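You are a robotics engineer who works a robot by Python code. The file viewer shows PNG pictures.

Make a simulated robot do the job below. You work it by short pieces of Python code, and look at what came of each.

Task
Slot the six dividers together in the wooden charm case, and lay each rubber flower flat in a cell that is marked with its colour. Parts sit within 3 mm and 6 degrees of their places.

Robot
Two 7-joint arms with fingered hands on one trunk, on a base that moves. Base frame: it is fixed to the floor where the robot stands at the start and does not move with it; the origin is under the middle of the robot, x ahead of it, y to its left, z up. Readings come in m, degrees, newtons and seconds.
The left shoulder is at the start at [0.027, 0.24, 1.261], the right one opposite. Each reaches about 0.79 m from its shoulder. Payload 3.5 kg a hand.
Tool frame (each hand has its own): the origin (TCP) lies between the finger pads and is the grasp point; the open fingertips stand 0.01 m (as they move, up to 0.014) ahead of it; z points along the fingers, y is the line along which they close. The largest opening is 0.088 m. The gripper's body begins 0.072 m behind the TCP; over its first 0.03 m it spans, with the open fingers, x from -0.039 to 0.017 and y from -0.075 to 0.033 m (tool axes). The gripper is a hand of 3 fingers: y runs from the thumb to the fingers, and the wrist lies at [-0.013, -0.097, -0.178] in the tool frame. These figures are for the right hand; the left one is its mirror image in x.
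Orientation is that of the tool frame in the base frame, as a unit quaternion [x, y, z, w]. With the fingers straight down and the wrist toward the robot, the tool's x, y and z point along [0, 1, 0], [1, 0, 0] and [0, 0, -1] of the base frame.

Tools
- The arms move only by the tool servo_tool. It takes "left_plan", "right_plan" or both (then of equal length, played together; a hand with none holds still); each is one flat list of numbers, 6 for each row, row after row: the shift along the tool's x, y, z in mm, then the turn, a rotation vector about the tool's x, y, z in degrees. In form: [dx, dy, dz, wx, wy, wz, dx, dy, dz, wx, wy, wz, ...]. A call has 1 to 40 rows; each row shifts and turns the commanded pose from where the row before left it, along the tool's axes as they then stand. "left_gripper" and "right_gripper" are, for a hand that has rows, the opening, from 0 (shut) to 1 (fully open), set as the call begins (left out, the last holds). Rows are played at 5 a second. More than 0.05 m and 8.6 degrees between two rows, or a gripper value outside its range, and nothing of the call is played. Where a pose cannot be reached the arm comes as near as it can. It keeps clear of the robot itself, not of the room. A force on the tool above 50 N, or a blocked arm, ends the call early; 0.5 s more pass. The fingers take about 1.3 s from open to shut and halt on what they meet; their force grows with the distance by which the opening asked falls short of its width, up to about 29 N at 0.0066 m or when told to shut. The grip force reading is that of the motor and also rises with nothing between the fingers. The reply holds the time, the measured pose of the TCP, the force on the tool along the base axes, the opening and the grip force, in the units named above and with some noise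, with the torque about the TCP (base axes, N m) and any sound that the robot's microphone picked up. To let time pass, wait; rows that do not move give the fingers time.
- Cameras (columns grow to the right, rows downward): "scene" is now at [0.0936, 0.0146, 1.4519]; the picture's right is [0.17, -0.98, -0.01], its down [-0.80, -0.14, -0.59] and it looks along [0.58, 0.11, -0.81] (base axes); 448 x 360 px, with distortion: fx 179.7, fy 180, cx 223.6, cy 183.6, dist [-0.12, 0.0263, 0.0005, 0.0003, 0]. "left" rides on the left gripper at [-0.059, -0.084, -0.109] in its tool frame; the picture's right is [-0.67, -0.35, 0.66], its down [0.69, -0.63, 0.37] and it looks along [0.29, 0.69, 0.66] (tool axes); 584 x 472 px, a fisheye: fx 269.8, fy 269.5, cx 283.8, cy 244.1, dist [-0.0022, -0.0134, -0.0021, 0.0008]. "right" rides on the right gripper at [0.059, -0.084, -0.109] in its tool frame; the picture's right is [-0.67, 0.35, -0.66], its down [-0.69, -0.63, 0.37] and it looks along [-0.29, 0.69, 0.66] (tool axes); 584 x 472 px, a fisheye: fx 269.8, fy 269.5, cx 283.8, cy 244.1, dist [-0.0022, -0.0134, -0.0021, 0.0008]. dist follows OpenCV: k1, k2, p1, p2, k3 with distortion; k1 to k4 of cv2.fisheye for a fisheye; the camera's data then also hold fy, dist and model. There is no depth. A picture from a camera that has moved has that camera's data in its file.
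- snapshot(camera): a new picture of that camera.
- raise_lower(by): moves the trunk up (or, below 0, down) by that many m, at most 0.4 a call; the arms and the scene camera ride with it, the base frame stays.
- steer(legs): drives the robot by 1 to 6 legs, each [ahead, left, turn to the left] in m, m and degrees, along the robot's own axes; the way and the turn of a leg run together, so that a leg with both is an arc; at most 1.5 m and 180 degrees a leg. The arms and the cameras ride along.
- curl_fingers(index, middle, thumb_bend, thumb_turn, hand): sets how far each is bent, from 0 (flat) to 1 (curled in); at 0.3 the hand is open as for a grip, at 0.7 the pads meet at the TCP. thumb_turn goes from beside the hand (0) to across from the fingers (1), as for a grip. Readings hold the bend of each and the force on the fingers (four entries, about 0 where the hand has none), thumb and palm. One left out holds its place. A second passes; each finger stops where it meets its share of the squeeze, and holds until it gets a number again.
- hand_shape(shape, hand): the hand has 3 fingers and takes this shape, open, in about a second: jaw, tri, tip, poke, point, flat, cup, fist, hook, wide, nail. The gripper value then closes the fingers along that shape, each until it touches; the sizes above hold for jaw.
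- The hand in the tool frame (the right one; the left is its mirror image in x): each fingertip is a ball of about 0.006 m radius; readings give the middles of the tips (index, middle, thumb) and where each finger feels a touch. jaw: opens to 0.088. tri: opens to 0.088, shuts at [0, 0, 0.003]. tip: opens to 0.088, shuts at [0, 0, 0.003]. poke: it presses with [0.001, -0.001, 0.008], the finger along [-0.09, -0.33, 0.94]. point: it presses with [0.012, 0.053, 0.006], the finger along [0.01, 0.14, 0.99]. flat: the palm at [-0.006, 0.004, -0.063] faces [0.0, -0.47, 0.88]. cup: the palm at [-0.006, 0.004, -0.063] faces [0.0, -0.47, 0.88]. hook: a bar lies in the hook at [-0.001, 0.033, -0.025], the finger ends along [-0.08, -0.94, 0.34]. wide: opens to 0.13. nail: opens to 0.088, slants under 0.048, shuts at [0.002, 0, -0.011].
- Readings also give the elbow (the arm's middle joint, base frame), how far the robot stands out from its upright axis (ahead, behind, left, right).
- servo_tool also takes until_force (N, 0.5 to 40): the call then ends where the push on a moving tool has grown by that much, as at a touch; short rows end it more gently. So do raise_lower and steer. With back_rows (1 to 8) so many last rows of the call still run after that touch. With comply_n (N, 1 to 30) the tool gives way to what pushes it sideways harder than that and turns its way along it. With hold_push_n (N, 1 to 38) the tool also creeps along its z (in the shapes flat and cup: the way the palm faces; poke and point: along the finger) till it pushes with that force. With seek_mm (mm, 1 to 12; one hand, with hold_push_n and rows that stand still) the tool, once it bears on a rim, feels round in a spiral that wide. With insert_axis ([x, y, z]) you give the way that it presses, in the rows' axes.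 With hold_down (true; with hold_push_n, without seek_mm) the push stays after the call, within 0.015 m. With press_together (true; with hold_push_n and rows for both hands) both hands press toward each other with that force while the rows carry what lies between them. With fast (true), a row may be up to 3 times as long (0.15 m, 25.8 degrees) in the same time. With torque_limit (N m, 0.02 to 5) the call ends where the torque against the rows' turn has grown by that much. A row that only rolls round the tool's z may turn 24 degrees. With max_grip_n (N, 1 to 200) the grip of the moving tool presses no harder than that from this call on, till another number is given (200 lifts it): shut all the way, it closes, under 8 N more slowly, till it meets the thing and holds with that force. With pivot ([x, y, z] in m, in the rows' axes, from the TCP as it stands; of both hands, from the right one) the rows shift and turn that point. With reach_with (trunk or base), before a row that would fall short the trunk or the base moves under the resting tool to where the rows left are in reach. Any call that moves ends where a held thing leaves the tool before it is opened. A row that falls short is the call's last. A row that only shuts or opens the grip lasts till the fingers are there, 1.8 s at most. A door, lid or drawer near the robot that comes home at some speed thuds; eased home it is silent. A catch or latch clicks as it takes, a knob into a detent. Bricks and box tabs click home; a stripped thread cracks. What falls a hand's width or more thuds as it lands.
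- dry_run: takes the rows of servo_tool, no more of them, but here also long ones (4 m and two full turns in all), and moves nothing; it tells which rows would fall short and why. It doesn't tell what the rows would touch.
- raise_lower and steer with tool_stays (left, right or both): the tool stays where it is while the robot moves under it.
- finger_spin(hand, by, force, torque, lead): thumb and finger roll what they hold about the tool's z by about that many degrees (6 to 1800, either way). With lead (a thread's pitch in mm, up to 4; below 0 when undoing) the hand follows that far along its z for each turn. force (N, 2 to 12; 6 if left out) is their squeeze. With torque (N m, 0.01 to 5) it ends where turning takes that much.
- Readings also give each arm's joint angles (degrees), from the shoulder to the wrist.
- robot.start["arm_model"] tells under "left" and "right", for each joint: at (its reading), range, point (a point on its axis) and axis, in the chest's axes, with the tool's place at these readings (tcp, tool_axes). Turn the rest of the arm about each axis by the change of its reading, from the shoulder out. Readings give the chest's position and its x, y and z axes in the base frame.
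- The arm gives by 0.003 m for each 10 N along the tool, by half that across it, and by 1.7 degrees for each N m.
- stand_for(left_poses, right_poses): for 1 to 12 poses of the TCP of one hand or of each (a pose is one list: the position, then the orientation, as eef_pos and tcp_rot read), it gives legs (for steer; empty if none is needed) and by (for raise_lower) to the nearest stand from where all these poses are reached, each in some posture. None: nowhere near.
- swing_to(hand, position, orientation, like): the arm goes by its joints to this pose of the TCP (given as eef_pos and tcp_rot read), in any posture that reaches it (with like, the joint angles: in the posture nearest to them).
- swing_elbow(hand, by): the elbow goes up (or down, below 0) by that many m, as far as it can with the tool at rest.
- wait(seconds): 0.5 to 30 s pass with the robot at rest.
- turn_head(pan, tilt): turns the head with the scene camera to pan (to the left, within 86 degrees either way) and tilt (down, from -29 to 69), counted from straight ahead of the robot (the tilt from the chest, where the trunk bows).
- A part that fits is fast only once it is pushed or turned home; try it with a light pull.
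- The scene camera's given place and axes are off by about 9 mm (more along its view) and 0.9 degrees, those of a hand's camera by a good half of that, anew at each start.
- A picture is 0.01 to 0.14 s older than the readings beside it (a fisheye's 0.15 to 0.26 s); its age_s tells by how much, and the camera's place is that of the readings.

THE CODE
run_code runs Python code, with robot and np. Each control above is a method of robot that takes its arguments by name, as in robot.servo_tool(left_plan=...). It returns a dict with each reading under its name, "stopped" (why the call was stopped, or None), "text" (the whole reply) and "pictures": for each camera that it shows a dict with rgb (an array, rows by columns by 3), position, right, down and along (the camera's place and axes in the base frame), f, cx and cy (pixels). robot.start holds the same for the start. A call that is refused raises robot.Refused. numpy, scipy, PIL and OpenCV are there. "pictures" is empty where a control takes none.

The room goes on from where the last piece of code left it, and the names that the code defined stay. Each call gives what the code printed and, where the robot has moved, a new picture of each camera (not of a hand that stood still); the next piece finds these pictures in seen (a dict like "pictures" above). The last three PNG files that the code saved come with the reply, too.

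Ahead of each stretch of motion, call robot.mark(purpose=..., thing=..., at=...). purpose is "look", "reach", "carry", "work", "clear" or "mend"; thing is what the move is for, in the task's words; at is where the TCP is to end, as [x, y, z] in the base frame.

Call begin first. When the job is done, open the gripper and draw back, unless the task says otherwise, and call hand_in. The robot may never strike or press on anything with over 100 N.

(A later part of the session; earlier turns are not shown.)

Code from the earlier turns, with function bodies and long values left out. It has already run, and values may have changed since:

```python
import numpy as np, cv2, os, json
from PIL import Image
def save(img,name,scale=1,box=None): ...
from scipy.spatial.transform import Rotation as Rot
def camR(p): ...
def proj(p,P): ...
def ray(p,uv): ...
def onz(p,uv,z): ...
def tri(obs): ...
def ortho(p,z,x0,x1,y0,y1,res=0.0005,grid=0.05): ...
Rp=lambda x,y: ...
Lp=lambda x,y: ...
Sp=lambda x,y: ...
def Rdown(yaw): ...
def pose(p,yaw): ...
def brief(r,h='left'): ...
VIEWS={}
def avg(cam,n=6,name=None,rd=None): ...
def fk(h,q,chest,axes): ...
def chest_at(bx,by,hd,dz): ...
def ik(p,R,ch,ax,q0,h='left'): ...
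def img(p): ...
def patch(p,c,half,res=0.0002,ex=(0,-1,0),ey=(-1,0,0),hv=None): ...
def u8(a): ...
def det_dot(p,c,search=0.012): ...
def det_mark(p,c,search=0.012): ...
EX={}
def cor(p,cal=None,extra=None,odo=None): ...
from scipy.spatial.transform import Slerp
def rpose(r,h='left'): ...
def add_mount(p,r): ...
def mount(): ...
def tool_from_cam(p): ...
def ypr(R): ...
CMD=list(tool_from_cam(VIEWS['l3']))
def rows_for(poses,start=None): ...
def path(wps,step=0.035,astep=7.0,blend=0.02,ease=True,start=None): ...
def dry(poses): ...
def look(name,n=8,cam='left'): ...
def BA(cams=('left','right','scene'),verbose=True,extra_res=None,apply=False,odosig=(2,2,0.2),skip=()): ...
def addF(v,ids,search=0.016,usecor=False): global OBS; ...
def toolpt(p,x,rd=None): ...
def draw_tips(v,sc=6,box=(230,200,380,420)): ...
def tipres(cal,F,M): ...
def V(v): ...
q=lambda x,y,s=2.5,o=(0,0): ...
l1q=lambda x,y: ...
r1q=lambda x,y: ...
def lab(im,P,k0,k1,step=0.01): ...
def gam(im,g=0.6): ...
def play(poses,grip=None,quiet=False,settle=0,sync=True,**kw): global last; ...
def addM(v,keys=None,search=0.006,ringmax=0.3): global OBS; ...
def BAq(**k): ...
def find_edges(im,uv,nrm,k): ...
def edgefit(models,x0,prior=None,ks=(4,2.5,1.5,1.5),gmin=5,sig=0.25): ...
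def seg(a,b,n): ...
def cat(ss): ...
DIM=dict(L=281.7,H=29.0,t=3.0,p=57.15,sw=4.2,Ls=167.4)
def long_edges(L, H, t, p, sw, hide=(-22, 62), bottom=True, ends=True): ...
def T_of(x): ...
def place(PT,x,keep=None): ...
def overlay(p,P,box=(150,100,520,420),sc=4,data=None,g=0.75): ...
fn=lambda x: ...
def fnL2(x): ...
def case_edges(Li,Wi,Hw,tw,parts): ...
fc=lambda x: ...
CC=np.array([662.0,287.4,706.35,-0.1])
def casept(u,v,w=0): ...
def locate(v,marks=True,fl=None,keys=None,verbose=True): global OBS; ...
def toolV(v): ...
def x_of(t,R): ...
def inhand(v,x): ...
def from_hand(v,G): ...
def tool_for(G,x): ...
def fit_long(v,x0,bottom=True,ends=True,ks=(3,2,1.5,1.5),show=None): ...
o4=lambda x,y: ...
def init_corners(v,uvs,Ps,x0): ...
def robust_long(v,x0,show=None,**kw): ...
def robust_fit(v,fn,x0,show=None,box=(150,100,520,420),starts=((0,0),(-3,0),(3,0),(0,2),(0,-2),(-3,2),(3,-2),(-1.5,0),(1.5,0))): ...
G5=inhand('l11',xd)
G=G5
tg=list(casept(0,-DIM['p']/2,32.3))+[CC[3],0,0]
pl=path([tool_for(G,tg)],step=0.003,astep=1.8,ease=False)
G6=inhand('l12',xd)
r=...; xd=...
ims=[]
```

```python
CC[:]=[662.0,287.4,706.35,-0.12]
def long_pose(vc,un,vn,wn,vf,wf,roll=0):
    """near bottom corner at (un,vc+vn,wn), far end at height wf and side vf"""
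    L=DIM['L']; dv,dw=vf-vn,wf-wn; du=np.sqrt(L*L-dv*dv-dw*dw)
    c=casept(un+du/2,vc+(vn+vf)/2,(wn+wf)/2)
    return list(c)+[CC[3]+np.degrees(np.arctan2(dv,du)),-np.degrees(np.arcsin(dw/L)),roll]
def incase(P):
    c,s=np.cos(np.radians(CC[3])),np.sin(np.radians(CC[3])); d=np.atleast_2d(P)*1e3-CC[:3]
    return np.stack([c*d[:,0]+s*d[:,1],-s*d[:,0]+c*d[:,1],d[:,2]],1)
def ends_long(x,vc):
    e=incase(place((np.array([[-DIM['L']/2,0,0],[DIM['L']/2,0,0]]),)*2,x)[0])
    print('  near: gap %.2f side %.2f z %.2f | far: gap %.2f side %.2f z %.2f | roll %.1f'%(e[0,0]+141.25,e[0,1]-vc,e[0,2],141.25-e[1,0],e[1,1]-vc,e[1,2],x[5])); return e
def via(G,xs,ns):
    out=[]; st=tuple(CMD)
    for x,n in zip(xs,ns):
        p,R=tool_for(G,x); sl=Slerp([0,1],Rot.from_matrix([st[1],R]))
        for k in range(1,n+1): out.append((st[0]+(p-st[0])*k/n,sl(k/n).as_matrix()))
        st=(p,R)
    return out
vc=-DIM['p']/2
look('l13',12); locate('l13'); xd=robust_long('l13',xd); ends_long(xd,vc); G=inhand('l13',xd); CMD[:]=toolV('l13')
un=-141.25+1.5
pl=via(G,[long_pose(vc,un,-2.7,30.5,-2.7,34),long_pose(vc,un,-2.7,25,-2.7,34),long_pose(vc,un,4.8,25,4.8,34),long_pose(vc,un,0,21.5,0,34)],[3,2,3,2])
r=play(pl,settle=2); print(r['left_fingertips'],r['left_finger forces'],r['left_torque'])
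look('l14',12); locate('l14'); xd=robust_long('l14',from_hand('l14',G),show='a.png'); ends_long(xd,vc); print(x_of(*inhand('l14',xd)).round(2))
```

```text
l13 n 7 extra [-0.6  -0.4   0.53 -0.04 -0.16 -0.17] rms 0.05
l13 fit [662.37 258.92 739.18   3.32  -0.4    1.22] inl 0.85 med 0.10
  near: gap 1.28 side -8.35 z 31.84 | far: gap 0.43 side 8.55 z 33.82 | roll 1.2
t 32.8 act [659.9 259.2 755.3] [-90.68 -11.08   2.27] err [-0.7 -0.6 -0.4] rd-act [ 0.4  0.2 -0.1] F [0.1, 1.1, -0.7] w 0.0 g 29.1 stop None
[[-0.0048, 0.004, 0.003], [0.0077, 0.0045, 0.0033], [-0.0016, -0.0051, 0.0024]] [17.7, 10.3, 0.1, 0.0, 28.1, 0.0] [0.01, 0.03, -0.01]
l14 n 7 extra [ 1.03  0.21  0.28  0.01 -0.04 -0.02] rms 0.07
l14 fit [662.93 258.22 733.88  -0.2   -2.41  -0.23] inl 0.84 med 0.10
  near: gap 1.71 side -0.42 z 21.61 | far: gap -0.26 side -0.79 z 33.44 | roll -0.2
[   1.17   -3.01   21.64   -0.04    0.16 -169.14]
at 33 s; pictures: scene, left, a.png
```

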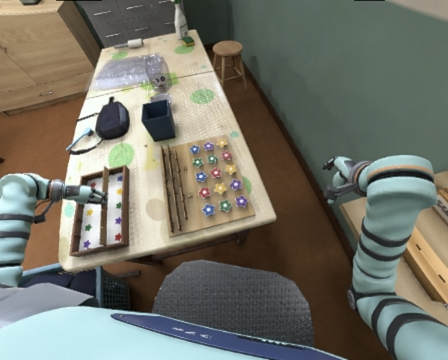

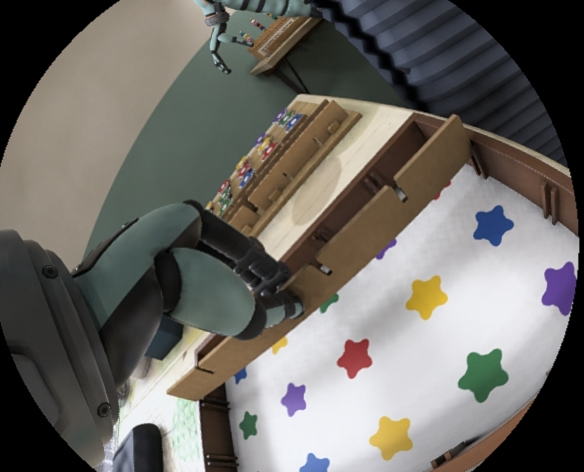

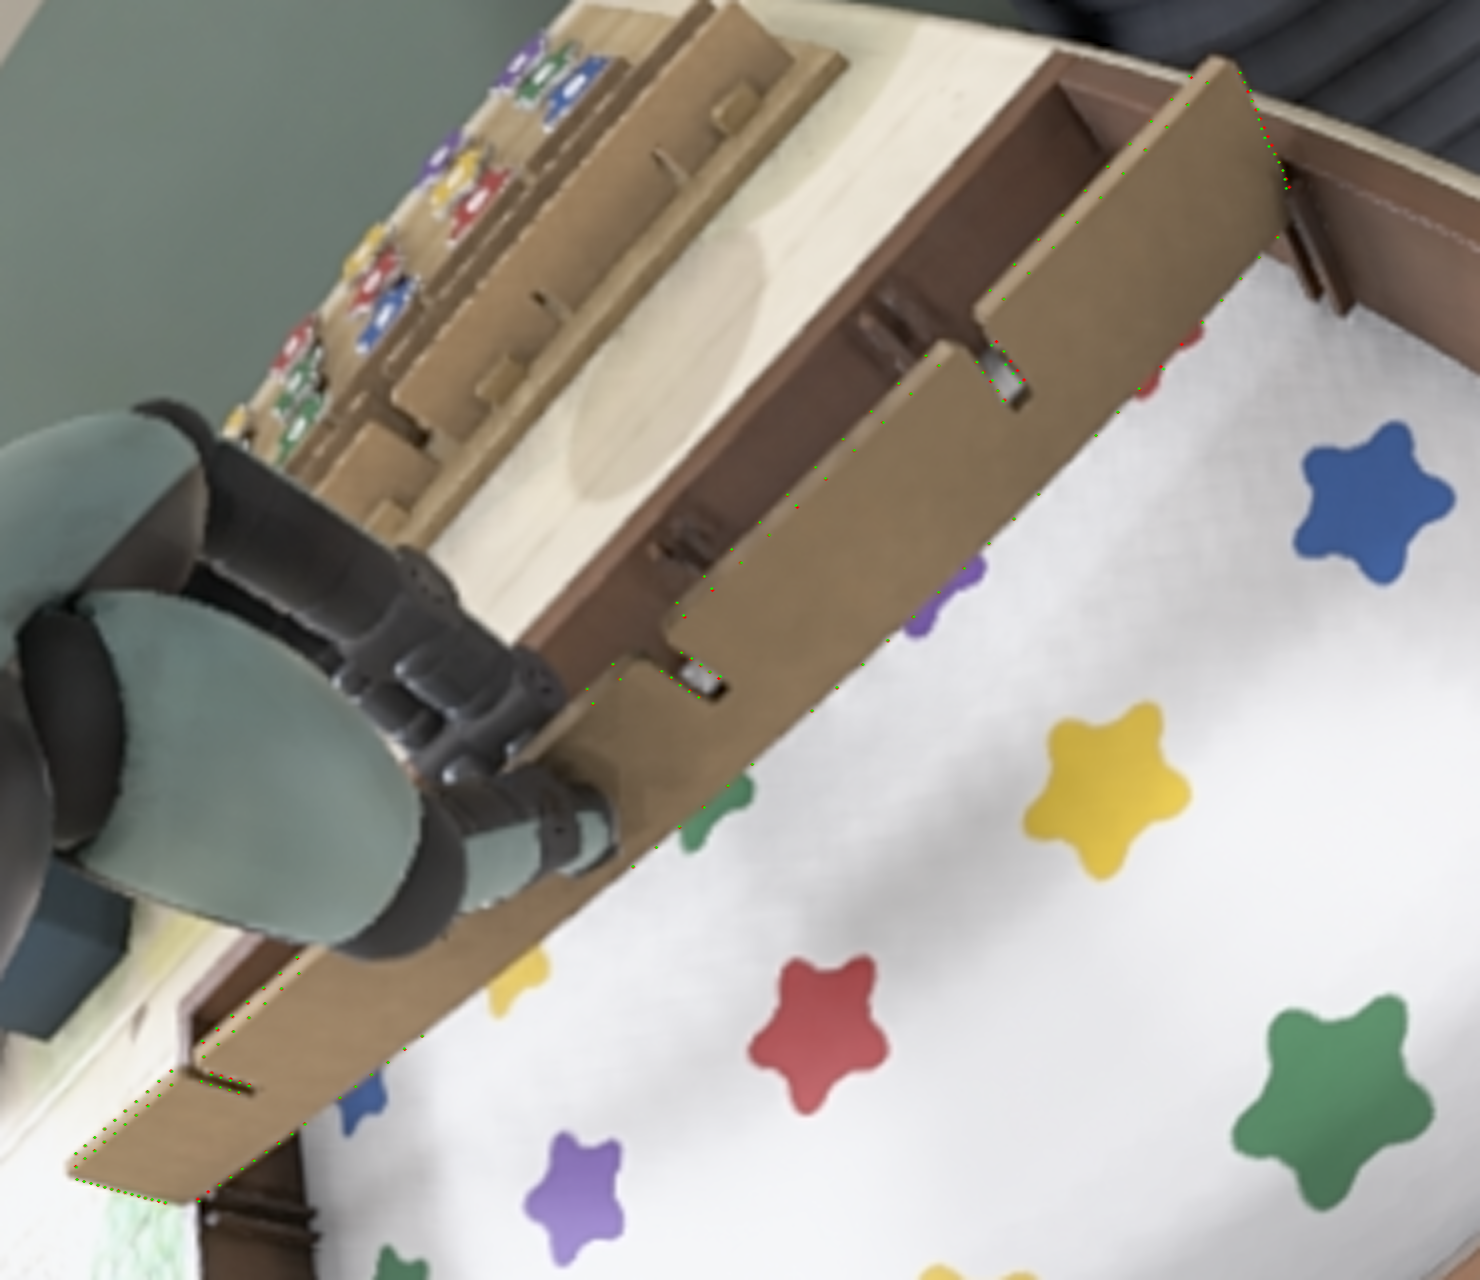

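```python
G=inhand('l14',xd); CMD[:]=toolV('l14'); un=-141.25+0.5
pl=via(G,[long_pose(vc,un,0,20,-1.2,32),long_pose(vc,un,0,19,-1.2,25),long_pose(vc,un,0,19,1.6,24.5),long_pose(vc,un,0,18,0,21)],[2,2,2,2])
r=play(pl,settle=2); print(r['left_fingertips'],r['left_finger forces'],r['left_torque'])
look('l15',12); locate('l15'); xd=robust_long('l15',from_hand('l15',G),show='a.png'); ends_long(xd,vc); print(x_of(*inhand('l15',xd)).round(2))
```

```text
t 34.9 act [660.2 261.1 748.1] [-90.04 -10.98   0.65] err [-0.3  1.2  0.4] rd-act [ 0.2 -0.5 -0.8] F [-0.3, -1.1, -0.2] w 0.0 g 29.3 stop None
[[-0.0048, 0.004, 0.003], [0.0111, 0.0044, 0.0026], [-0.0003, -0.005, 0.002]] [17.6, 11.4, 0.0, 0.0, 28.4, 0.0] [0.0, 0.01, -0.08]
l15 n 7 extra [ 0.11 -0.89 -0.13  0.   -0.04 -0.19] rms 0.08
l15 fit [662.72 258.83 726.37  -0.04  -1.89  -0.68] inl 0.85 med 0.09
  near: gap 1.46 side -0.20 z 15.38 | far: gap -0.10 side 0.21 z 24.67 | roll -0.7
[   2.44   -2.93   21.49    0.16    1.2  -169.7 ]
at 35 s; pictures: scene, left, a.png
```

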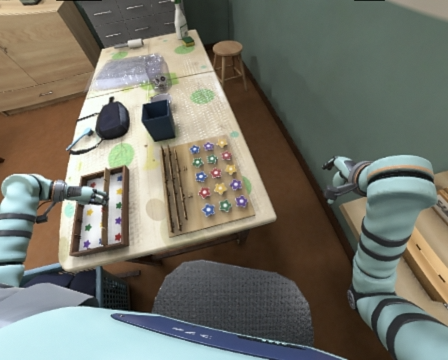

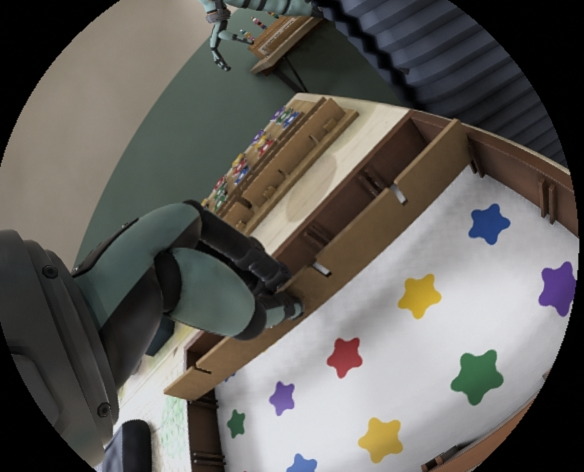

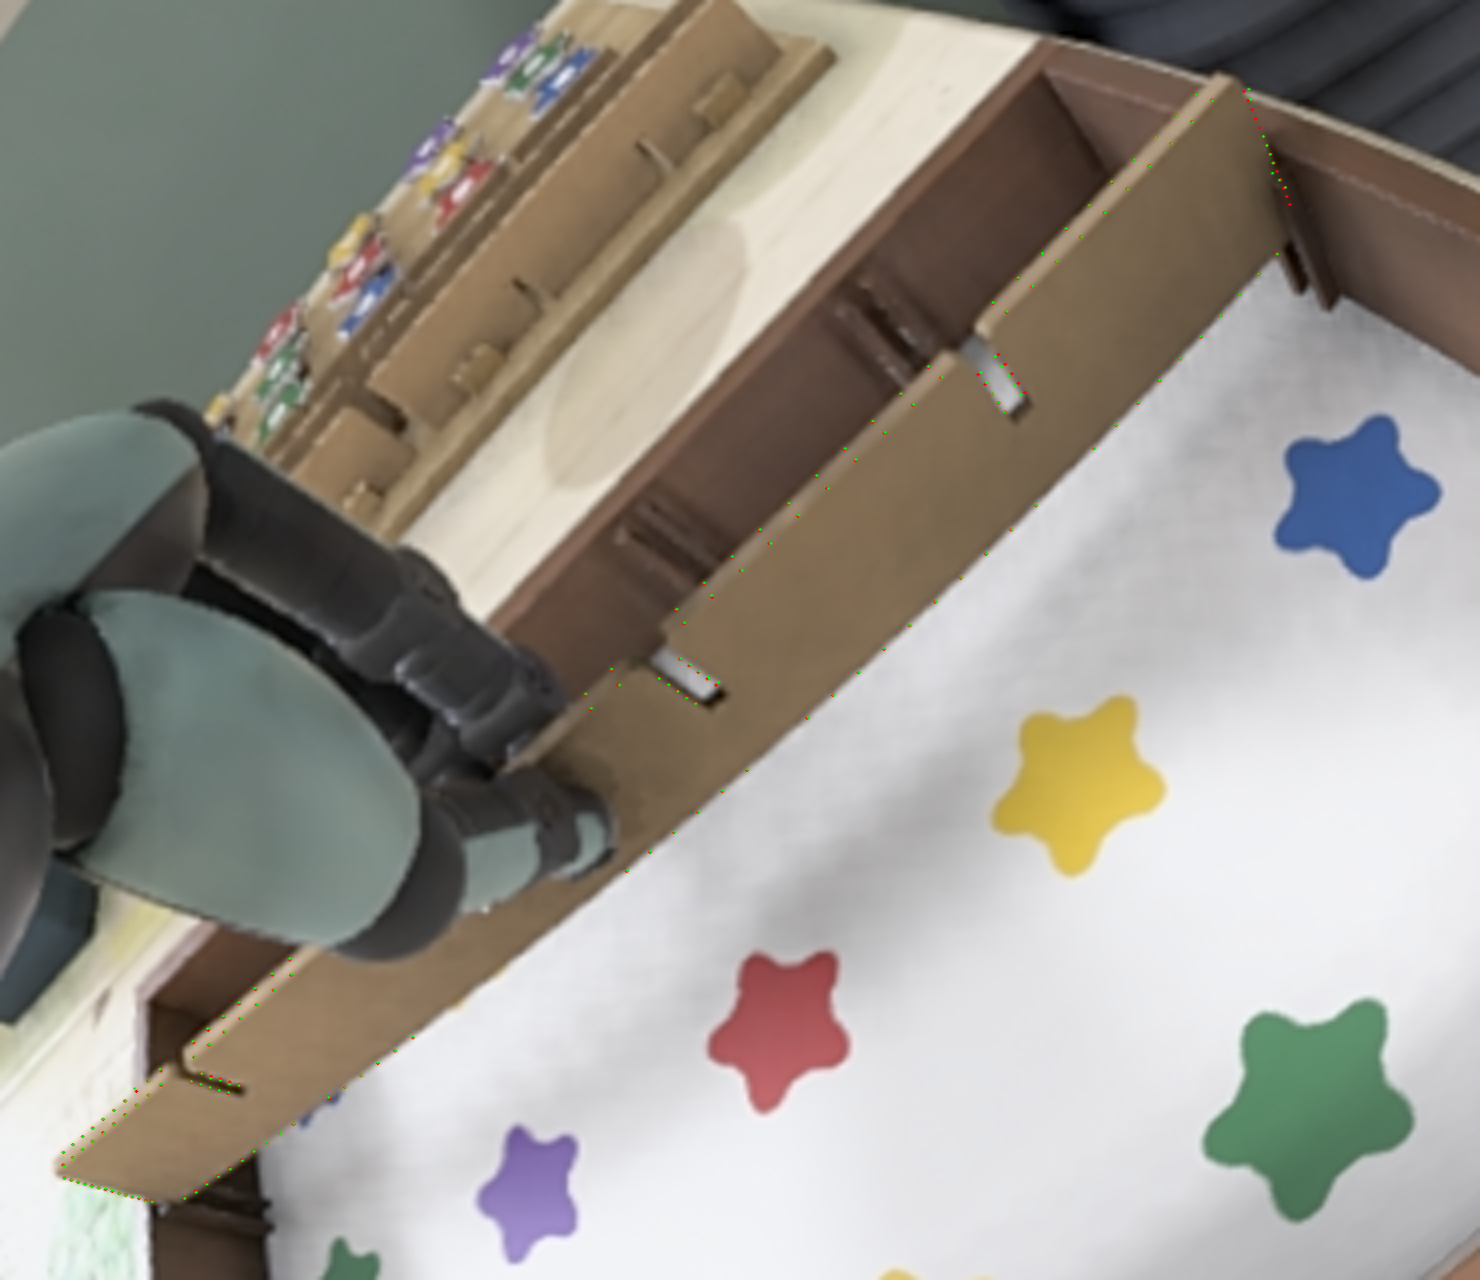

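```python
G=inhand('l15',xd); CMD[:]=toolV('l15'); un=-141.25+0.7
pl=via(G,[long_pose(vc,un,-0.3,12,-0.3,12,-0.3),long_pose(vc,un,-0.3,3,-0.3,3,-0.3),long_pose(vc,un,-0.3,-1.5,-0.3,-1.5,-0.3)],[3,2,2])
r=play(pl,settle=1,until_force=5); print(r['left_fingertips'],r['left_finger forces'],r['left_torque'])
look('l16',12); locate('l16'); xd=robust_long('l16',from_hand('l16',G),show='a.png',ends=False); ends_long(xd,vc); print(x_of(*inhand('l16',xd)).round(2))
```

```text
t 36.7 act [660.5 259.  727.6] [-89.75 -10.65  -0.9 ] err [ 0.5 -0.6  1. ] rd-act [-0.8  1.7 -0.5] F [1.0, 0.7, 4.0] w 0.0 g 28.5 stop None
[[-0.0048, 0.004, 0.003], [0.0111, 0.0044, 0.0026], [-0.0003, -0.005, 0.002]] [17.9, 11.1, 0.1, 0.0, 29.7, 0.0] [0.0, -0.01, -0.03]
l16 n 4 extra [-0.41  0.99  0.29  0.02  0.09 -0.2 ] rms 0.04
l16 fit [661.61 258.43 705.96   0.14  -0.19  -0.  ] inl 0.90 med 0.10
  near: gap 0.28 side -1.03 z -0.85 | far: gap 0.93 side 0.24 z 0.07 | roll -0.0
[   2.38   -2.61   21.67   -0.03    1.2  -169.37]
at 37 s; pictures: scene, left, a.png
```

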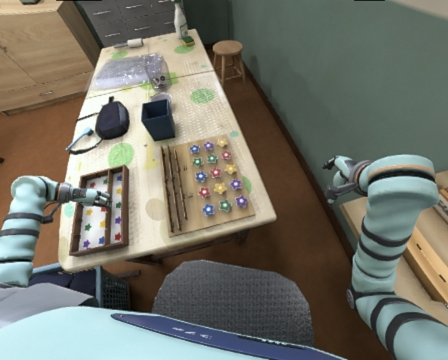

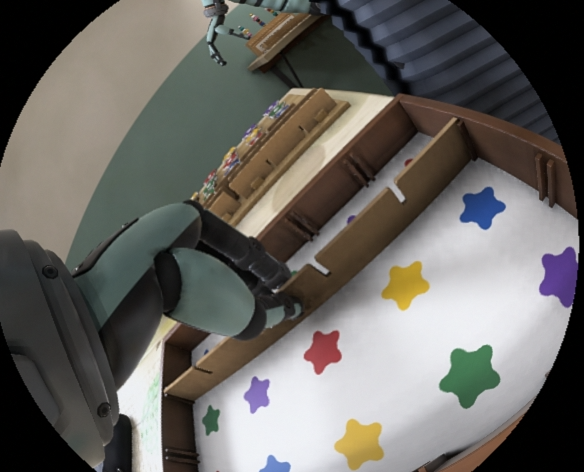

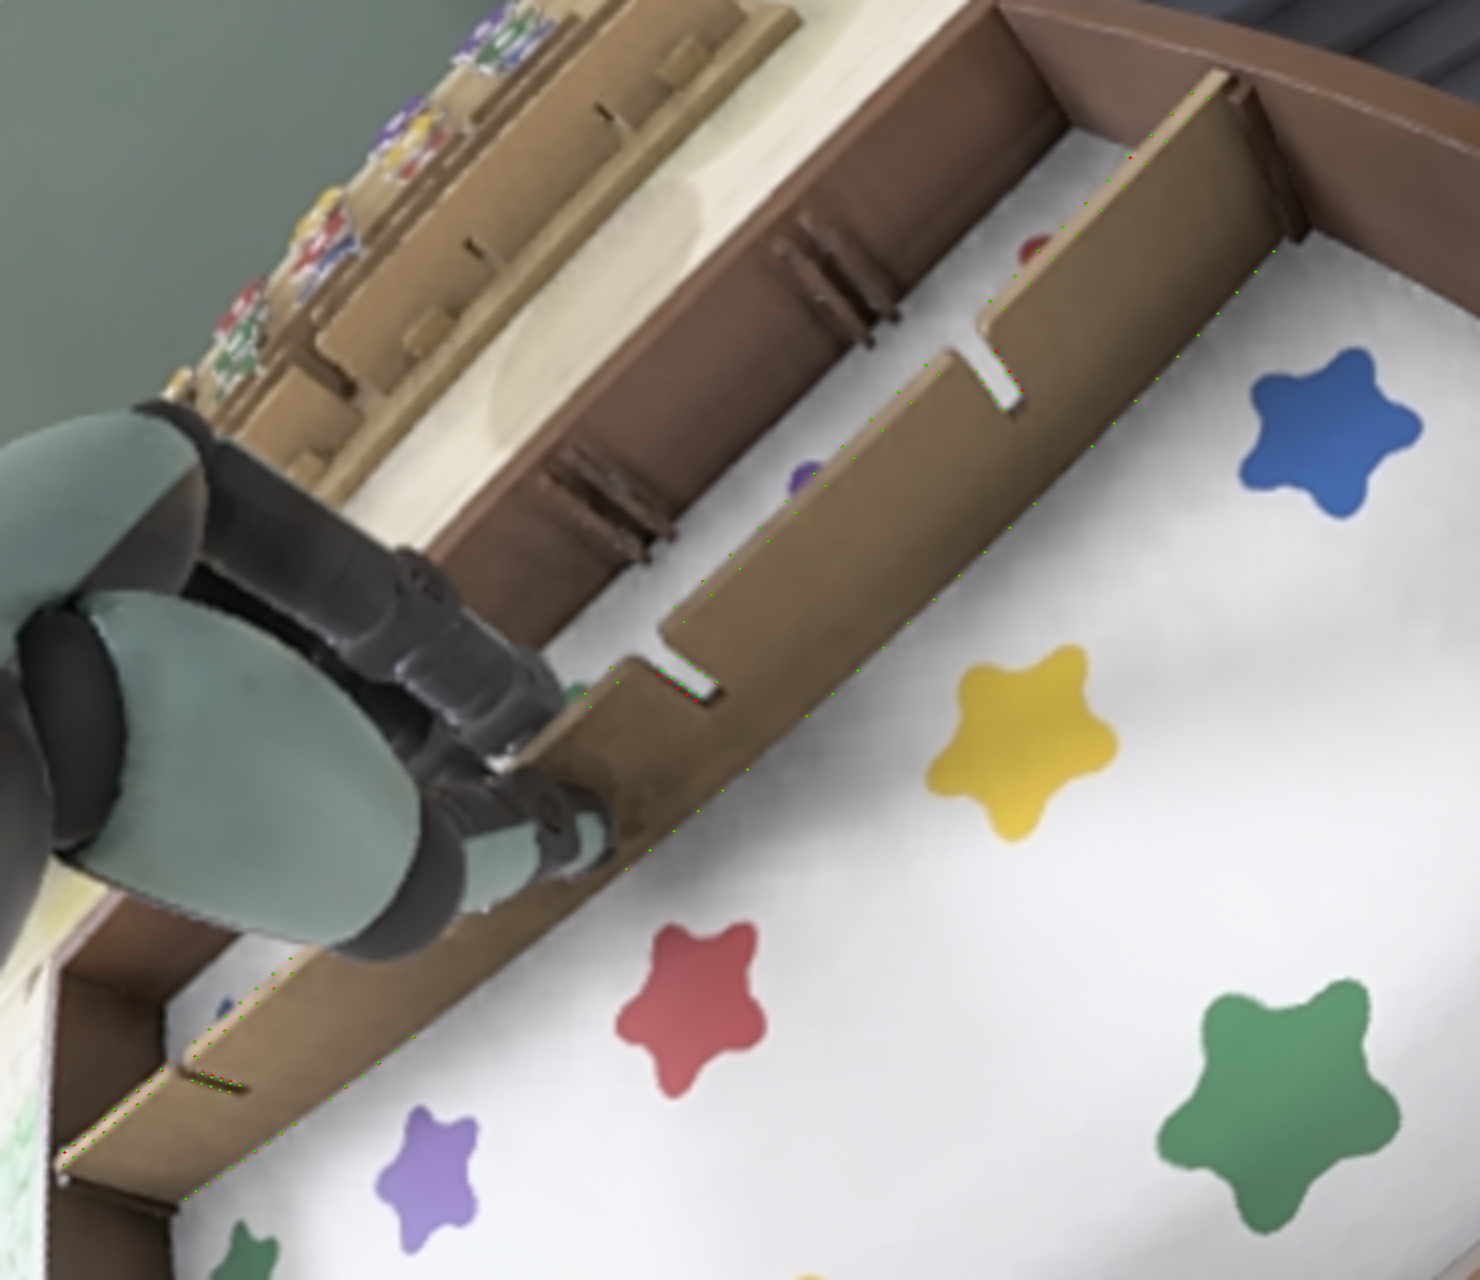

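```python
robot.mark(purpose="clear",thing="first long divider",at=[0.661,0.259,0.765])
p0,R0=CMD
r=play([(p0,R0),(p0+[0,0,0.001],R0),(p0+[0,0,0.008],R0),(p0+[0,0,0.020],R0)],grip=0.125,sync=False)
robot.mark(purpose="reach",thing="second long divider",at=[0.6925,-0.002,0.731])
pl=path([(p0+[0,-0.02,0.042],Rdown(-89.5)),([0.6925,0.025,0.77],Rdown(-89)),([0.6925,-0.002,0.754],Rdown(-89))],step=0.035)
r=play(pl,settle=2); print(r['left_fingertips'])
look('l17',8); locate('l17',marks=False,fl=[(0,0),(0,1),(0,2),(1,0),(1,1),(1,2),(2,1),(2,2)]); print(toolV('l17')[0])
xd2=robust_long('l17',[692.5,-2.1,708.5,1,0,0],show='a.png')
```

```text
t 39.2 act [660.  259.6 747. ] [-89.58 -10.7   -1.04] err [-0.5  0.6 -0.6] rd-act [ 0.7  0.7 -2.4] F [-0.3, 0.2, 0.3] w 0.0117 g 0.0 stop None
t 41.6 act [693.   -2.7 751.9] [-89.13   0.25  -0.15] err [ 0.5 -0.7 -2.1] rd-act [-0.5  1.5 -0.9] F [0.7, 0.4, -0.9] w 0.0117 g 0.1 stop None
[[-0.0041, 0.0118, 0.0038], [0.0087, 0.012, 0.0037], [-0.0001, -0.0121, 0.0017]]
l17 n 8 extra [-0.02  1.3   0.43  0.11  0.05 -0.01] rms 0.03
[ 0.69285562 -0.00116421  0.7521315 ]
l17 fit [692.06  -2.16 708.55   1.02   0.     0.23] inl 0.73 med 0.11
at 42 s; pictures: scene, left, a.png
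```

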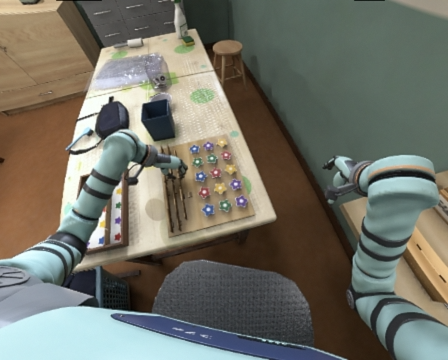

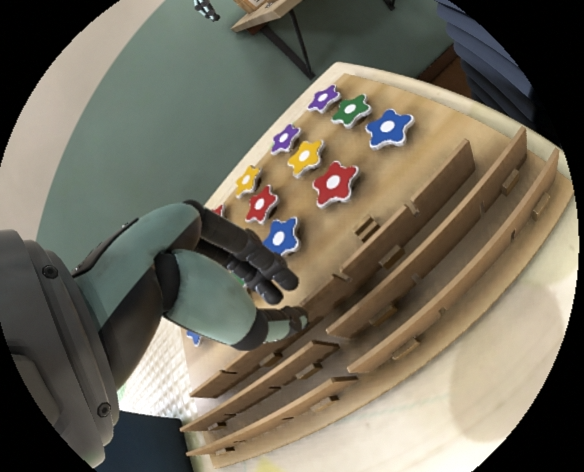

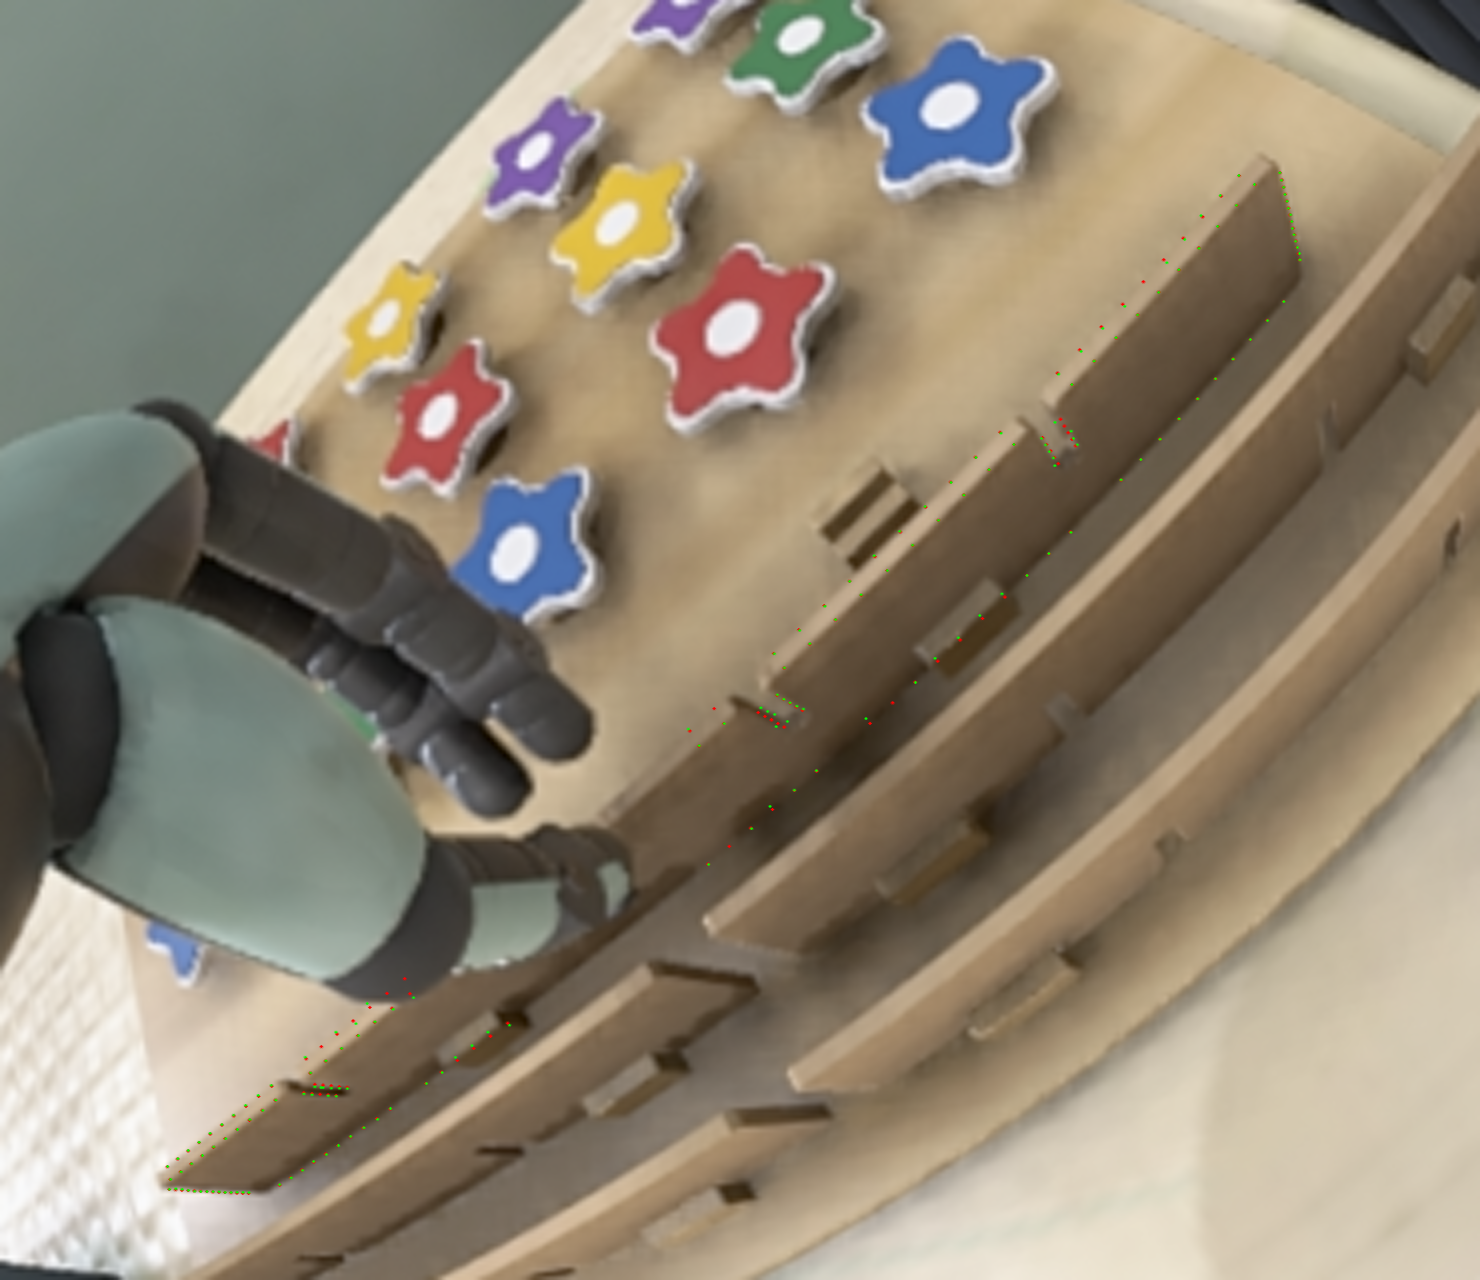

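```python
CMD[:]=toolV('l17')
r=play(path([([0.6915,-0.0022,0.7308],Rdown(-89))],step=0.007,ease=False),until_force=4)
if not r['stopped']:
    r=play([tuple(CMD)]*2,grip=0.006)
    print(r['left_fingertips'],r['left_finger forces'],r['left_bend'])
look('l18'); save(VIEWS['l18']['rgb'],'l.png',4,(200,200,400,380))
```

```text
t 42.9 act [691.8  -2.8 730.6] [-89.09  -0.22  -0.37] err [ 0.3 -0.6 -0.2] rd-act [ 0.7  0.  -0.2] F [0.0, 0.6, 0.5] w 0.0117 g 0.1 stop None
t 44.0 act [692.   -3.1 730.5] [-89.04  -0.24  -0.35] err [ 0.1 -0.3 -0.1] rd-act [ 0.7  0.1 -0.1] F [-0.5, -0.5, 0.1] w 0.0 g 29.1 stop None
[[-0.0052, 0.0042, 0.004], [0.0067, 0.0041, 0.003], [-0.0009, -0.0048, 0.0023]] [19.0, 10.5, 0.0, 0.1, 28.3, 0.0] [0.7, 0.71, 0.71, 1.0]
at 44 s; pictures: scene, left, l.png
```

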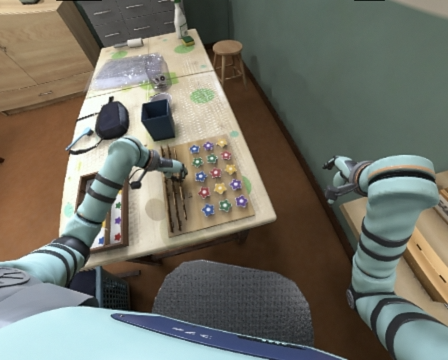

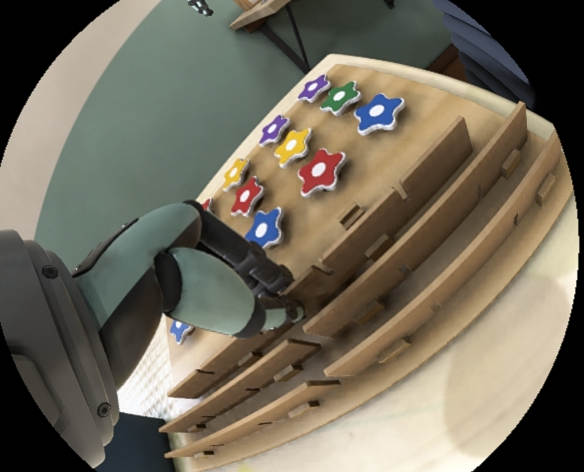

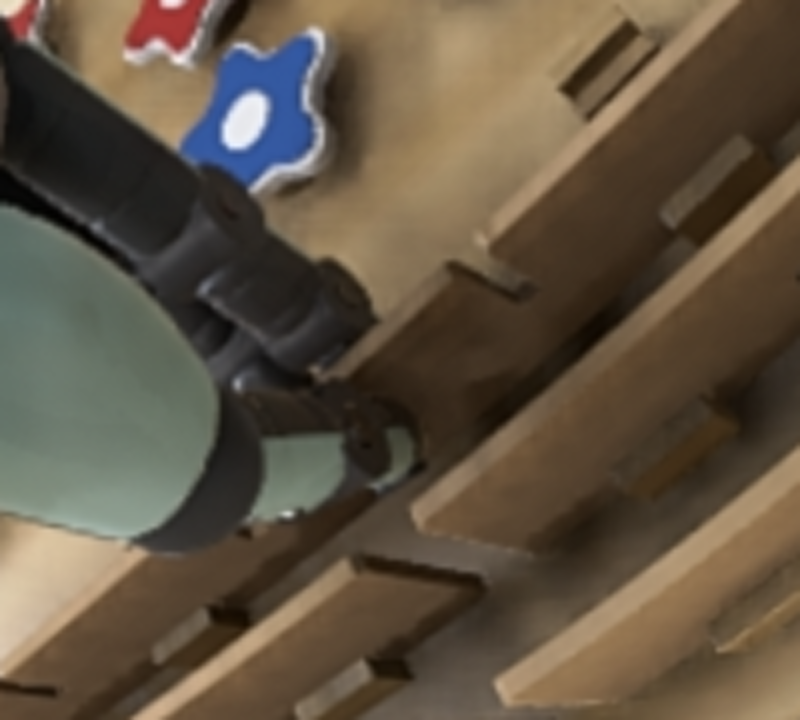

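```python
r=robot.curl_fingers(index=0.7,middle=0.7,thumb_bend=0.7,hand='left'); last=r
print(r['time'],r['left_fingertips'],r['left_finger forces'],r['left_bend'],r['left_grip_force'],r['left_width'],r['left_shape'],r['left_ft_force'])
print([l for l in r['text'].split('\n') if not l.startswith(('right','left_'))])
look('l19'); save(VIEWS['l19']['rgb'],'l.png',4,(200,200,400,380))
```

```text
45.2 [[-0.0047, 0.0058, 0.0045], [0.005, 0.0044, 0.0021], [-0.0001, -0.0073, 0.0024]] [1.0, 3.7, 0.0, 0.1, 3.2, 0.0] [0.69, 0.7, 0.68, 1.0] 4.0 0.0 fingers [0.3, -0.2, -0.4]
['time: 45.2', 'trunk travel left (down, up): [-0.187, 0.268]', 'robot x, y, heading: [0.1929, -0.0486, -23.5]', 'stands out: [0.484, 0.26, 0.477, 0.361]', 'chest position: [0.2234, -0.0561, 1.1074]', 'chest axes: [[0.8999, -0.3921, -0.1908], [0.3993, 0.9168, -0.0005], [0.1751, -0.0758, 0.9816]]', 'head pan, tilt: [10.0, 51.7]', 'stops so far: 1']
at 45 s; pictures: scene, l.png
```

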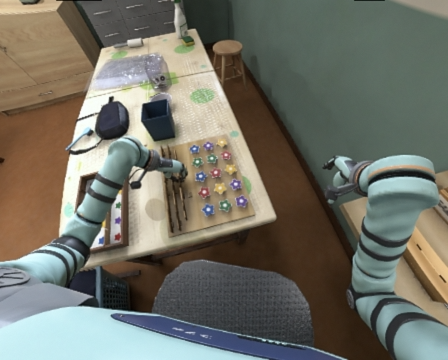

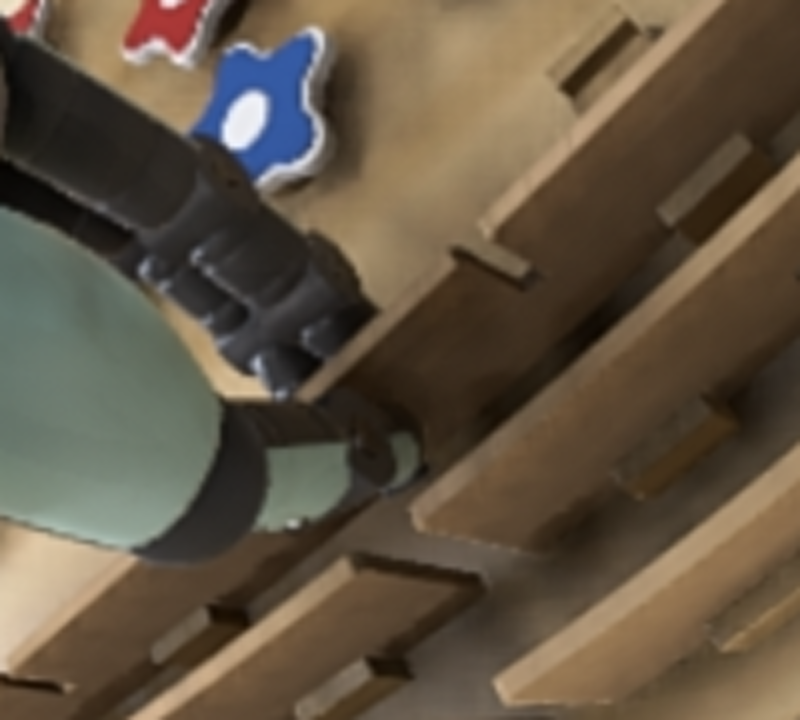

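```python
r=robot.curl_fingers(index=0.716,middle=0.712,thumb_bend=0.714,hand='left'); last=r
print(r['time'],r['left_fingertips'],r['left_finger forces'],r['left_bend'],r['left_grip_force'],r['left_width'],r['left_shape'],r['left_ft_force'])
look('l19'); locate('l19',marks=False,fl=[(0,0),(0,1),(0,2),(1,0),(1,1),(1,2),(2,1),(2,2)])
xd=robust_long('l19',xd2,show='a.png'); G=inhand('l19',xd); print(x_of(*G).round(2))
```

```text
46.2 [[-0.0044, 0.0032, 0.0016], [0.01, 0.0025, 0.0009], [0.001, -0.0079, 0.0039]] [3.9, 6.3, 0.0, 0.0, 10.0, 0.0] [0.72, 0.72, 0.7, 1.0] 10.3 0.0 fingers [-0.7, -1.2, -0.5]
l19 n 8 extra [-0.05  1.34  0.6  -0.06 -0.03  0.  ] rms 0.05
l19 fit [692.36  -2.38 710.36   0.92   0.32  -6.82] inl 0.84 med 0.09
[  0.7    0.45  21.23  -0.07  -0.02 173.45]
at 46 s; pictures: scene, a.png
```

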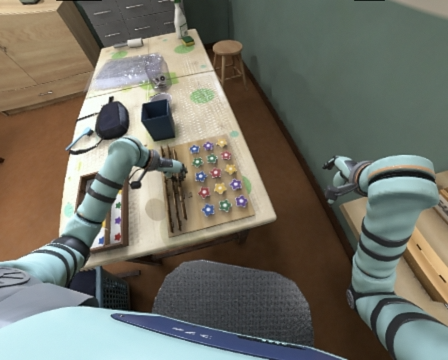

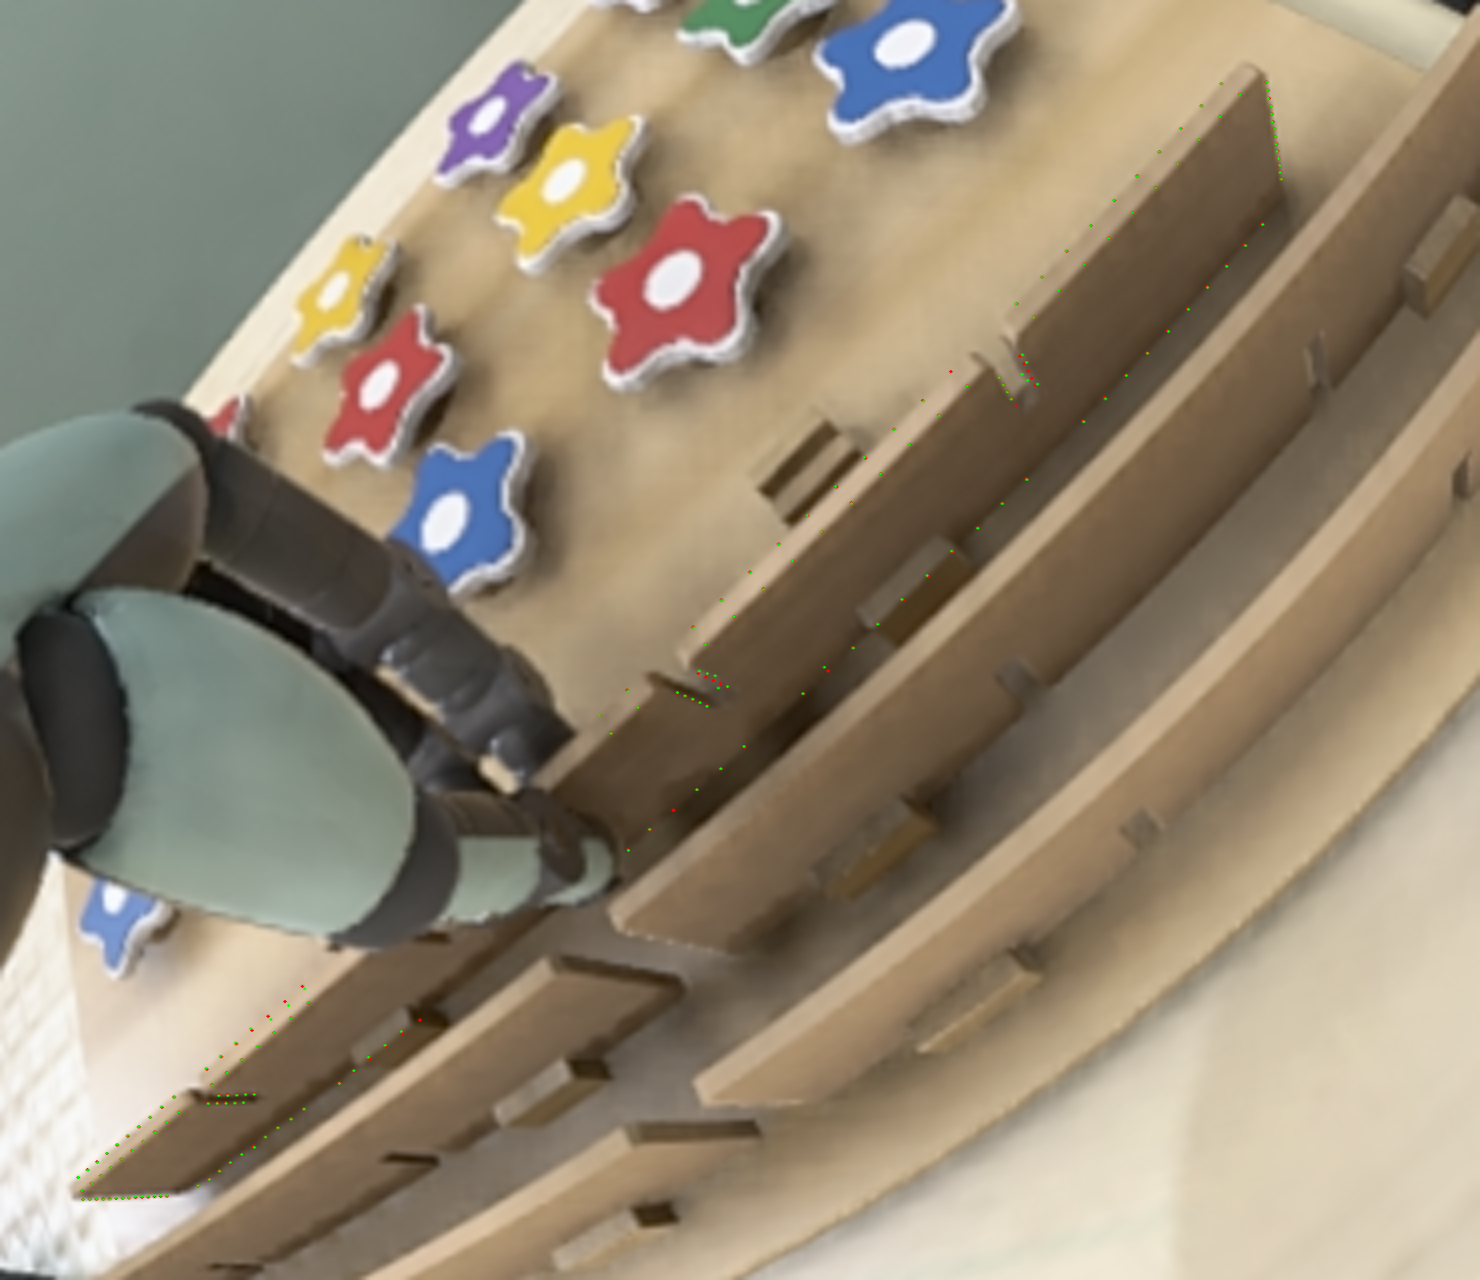

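```python
CMD[:]=toolV('l19'); p0,R0=CMD; vc=DIM['p']/2
tg=long_pose(vc,-141.25+1.2,0,37,0,37); pt,Rt=tool_for(G,tg)
robot.mark(purpose="carry",thing="second long divider",at=[0.6615,0.316,0.728])
up=[(p0+[0,0,dz],R0) for dz in (0.004,0.012,0.026,0.042)]
pl=up+path([(p0+[0,0.012,0.052],R0),(pt+[0,-0.025,0.012],Rt),(pt,Rt)],start=up[-1],step=0.034)
dry(pl)
r=play(pl,settle=2); print(r['left_fingertips'],r['left_finger forces'],r['left_joint angles'])
look('l20',12); locate('l20'); xd=robust_long('l20',from_hand('l20',G),show='a.png'); ends_long(xd,vc); print(x_of(*inhand('l20',xd)).round(2))
```

```text
every row is in reach
left fingertips at the last pose, as now bent (base frame): [[0.656, 0.31, 0.763], [0.67, 0.311, 0.763], [0.661, 0.322, 0.761]]
t 49.7 act [660.7 312.3 763.8] [-89.79   6.51   0.35] err [-1.2 -1.7 -0.7] rd-act [-0.2  0.3  0.3] F [0.5, 0.5, -0.1] w 0.0 g 7.4 stop None
[[-0.0058, 0.0075, 0.0034], [0.0081, 0.0098, 0.0033], [0.0013, -0.0016, 0.0006]] [4.5, 3.2, 0.1, 0.0, 7.6, 0.1] [-14.4, 52.0, 31.4, 98.3, 123.6, -110.4, -44.7]
l20 n 5 extra [ 0.26 -0.3   0.   -0.03 -0.05 -0.34] rms 0.05
l20 fit [660.99 319.39 744.3   -4.13   2.25  16.57] inl 0.20 med 0.37
  near: gap -0.03 side 13.23 z 43.49 | far: gap 2.13 side -6.41 z 32.42 | roll 16.6
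[   0.13   -5.58   20.33    4.23   -2.19 -169.93]
at 50 s; pictures: scene, left, a.png
```

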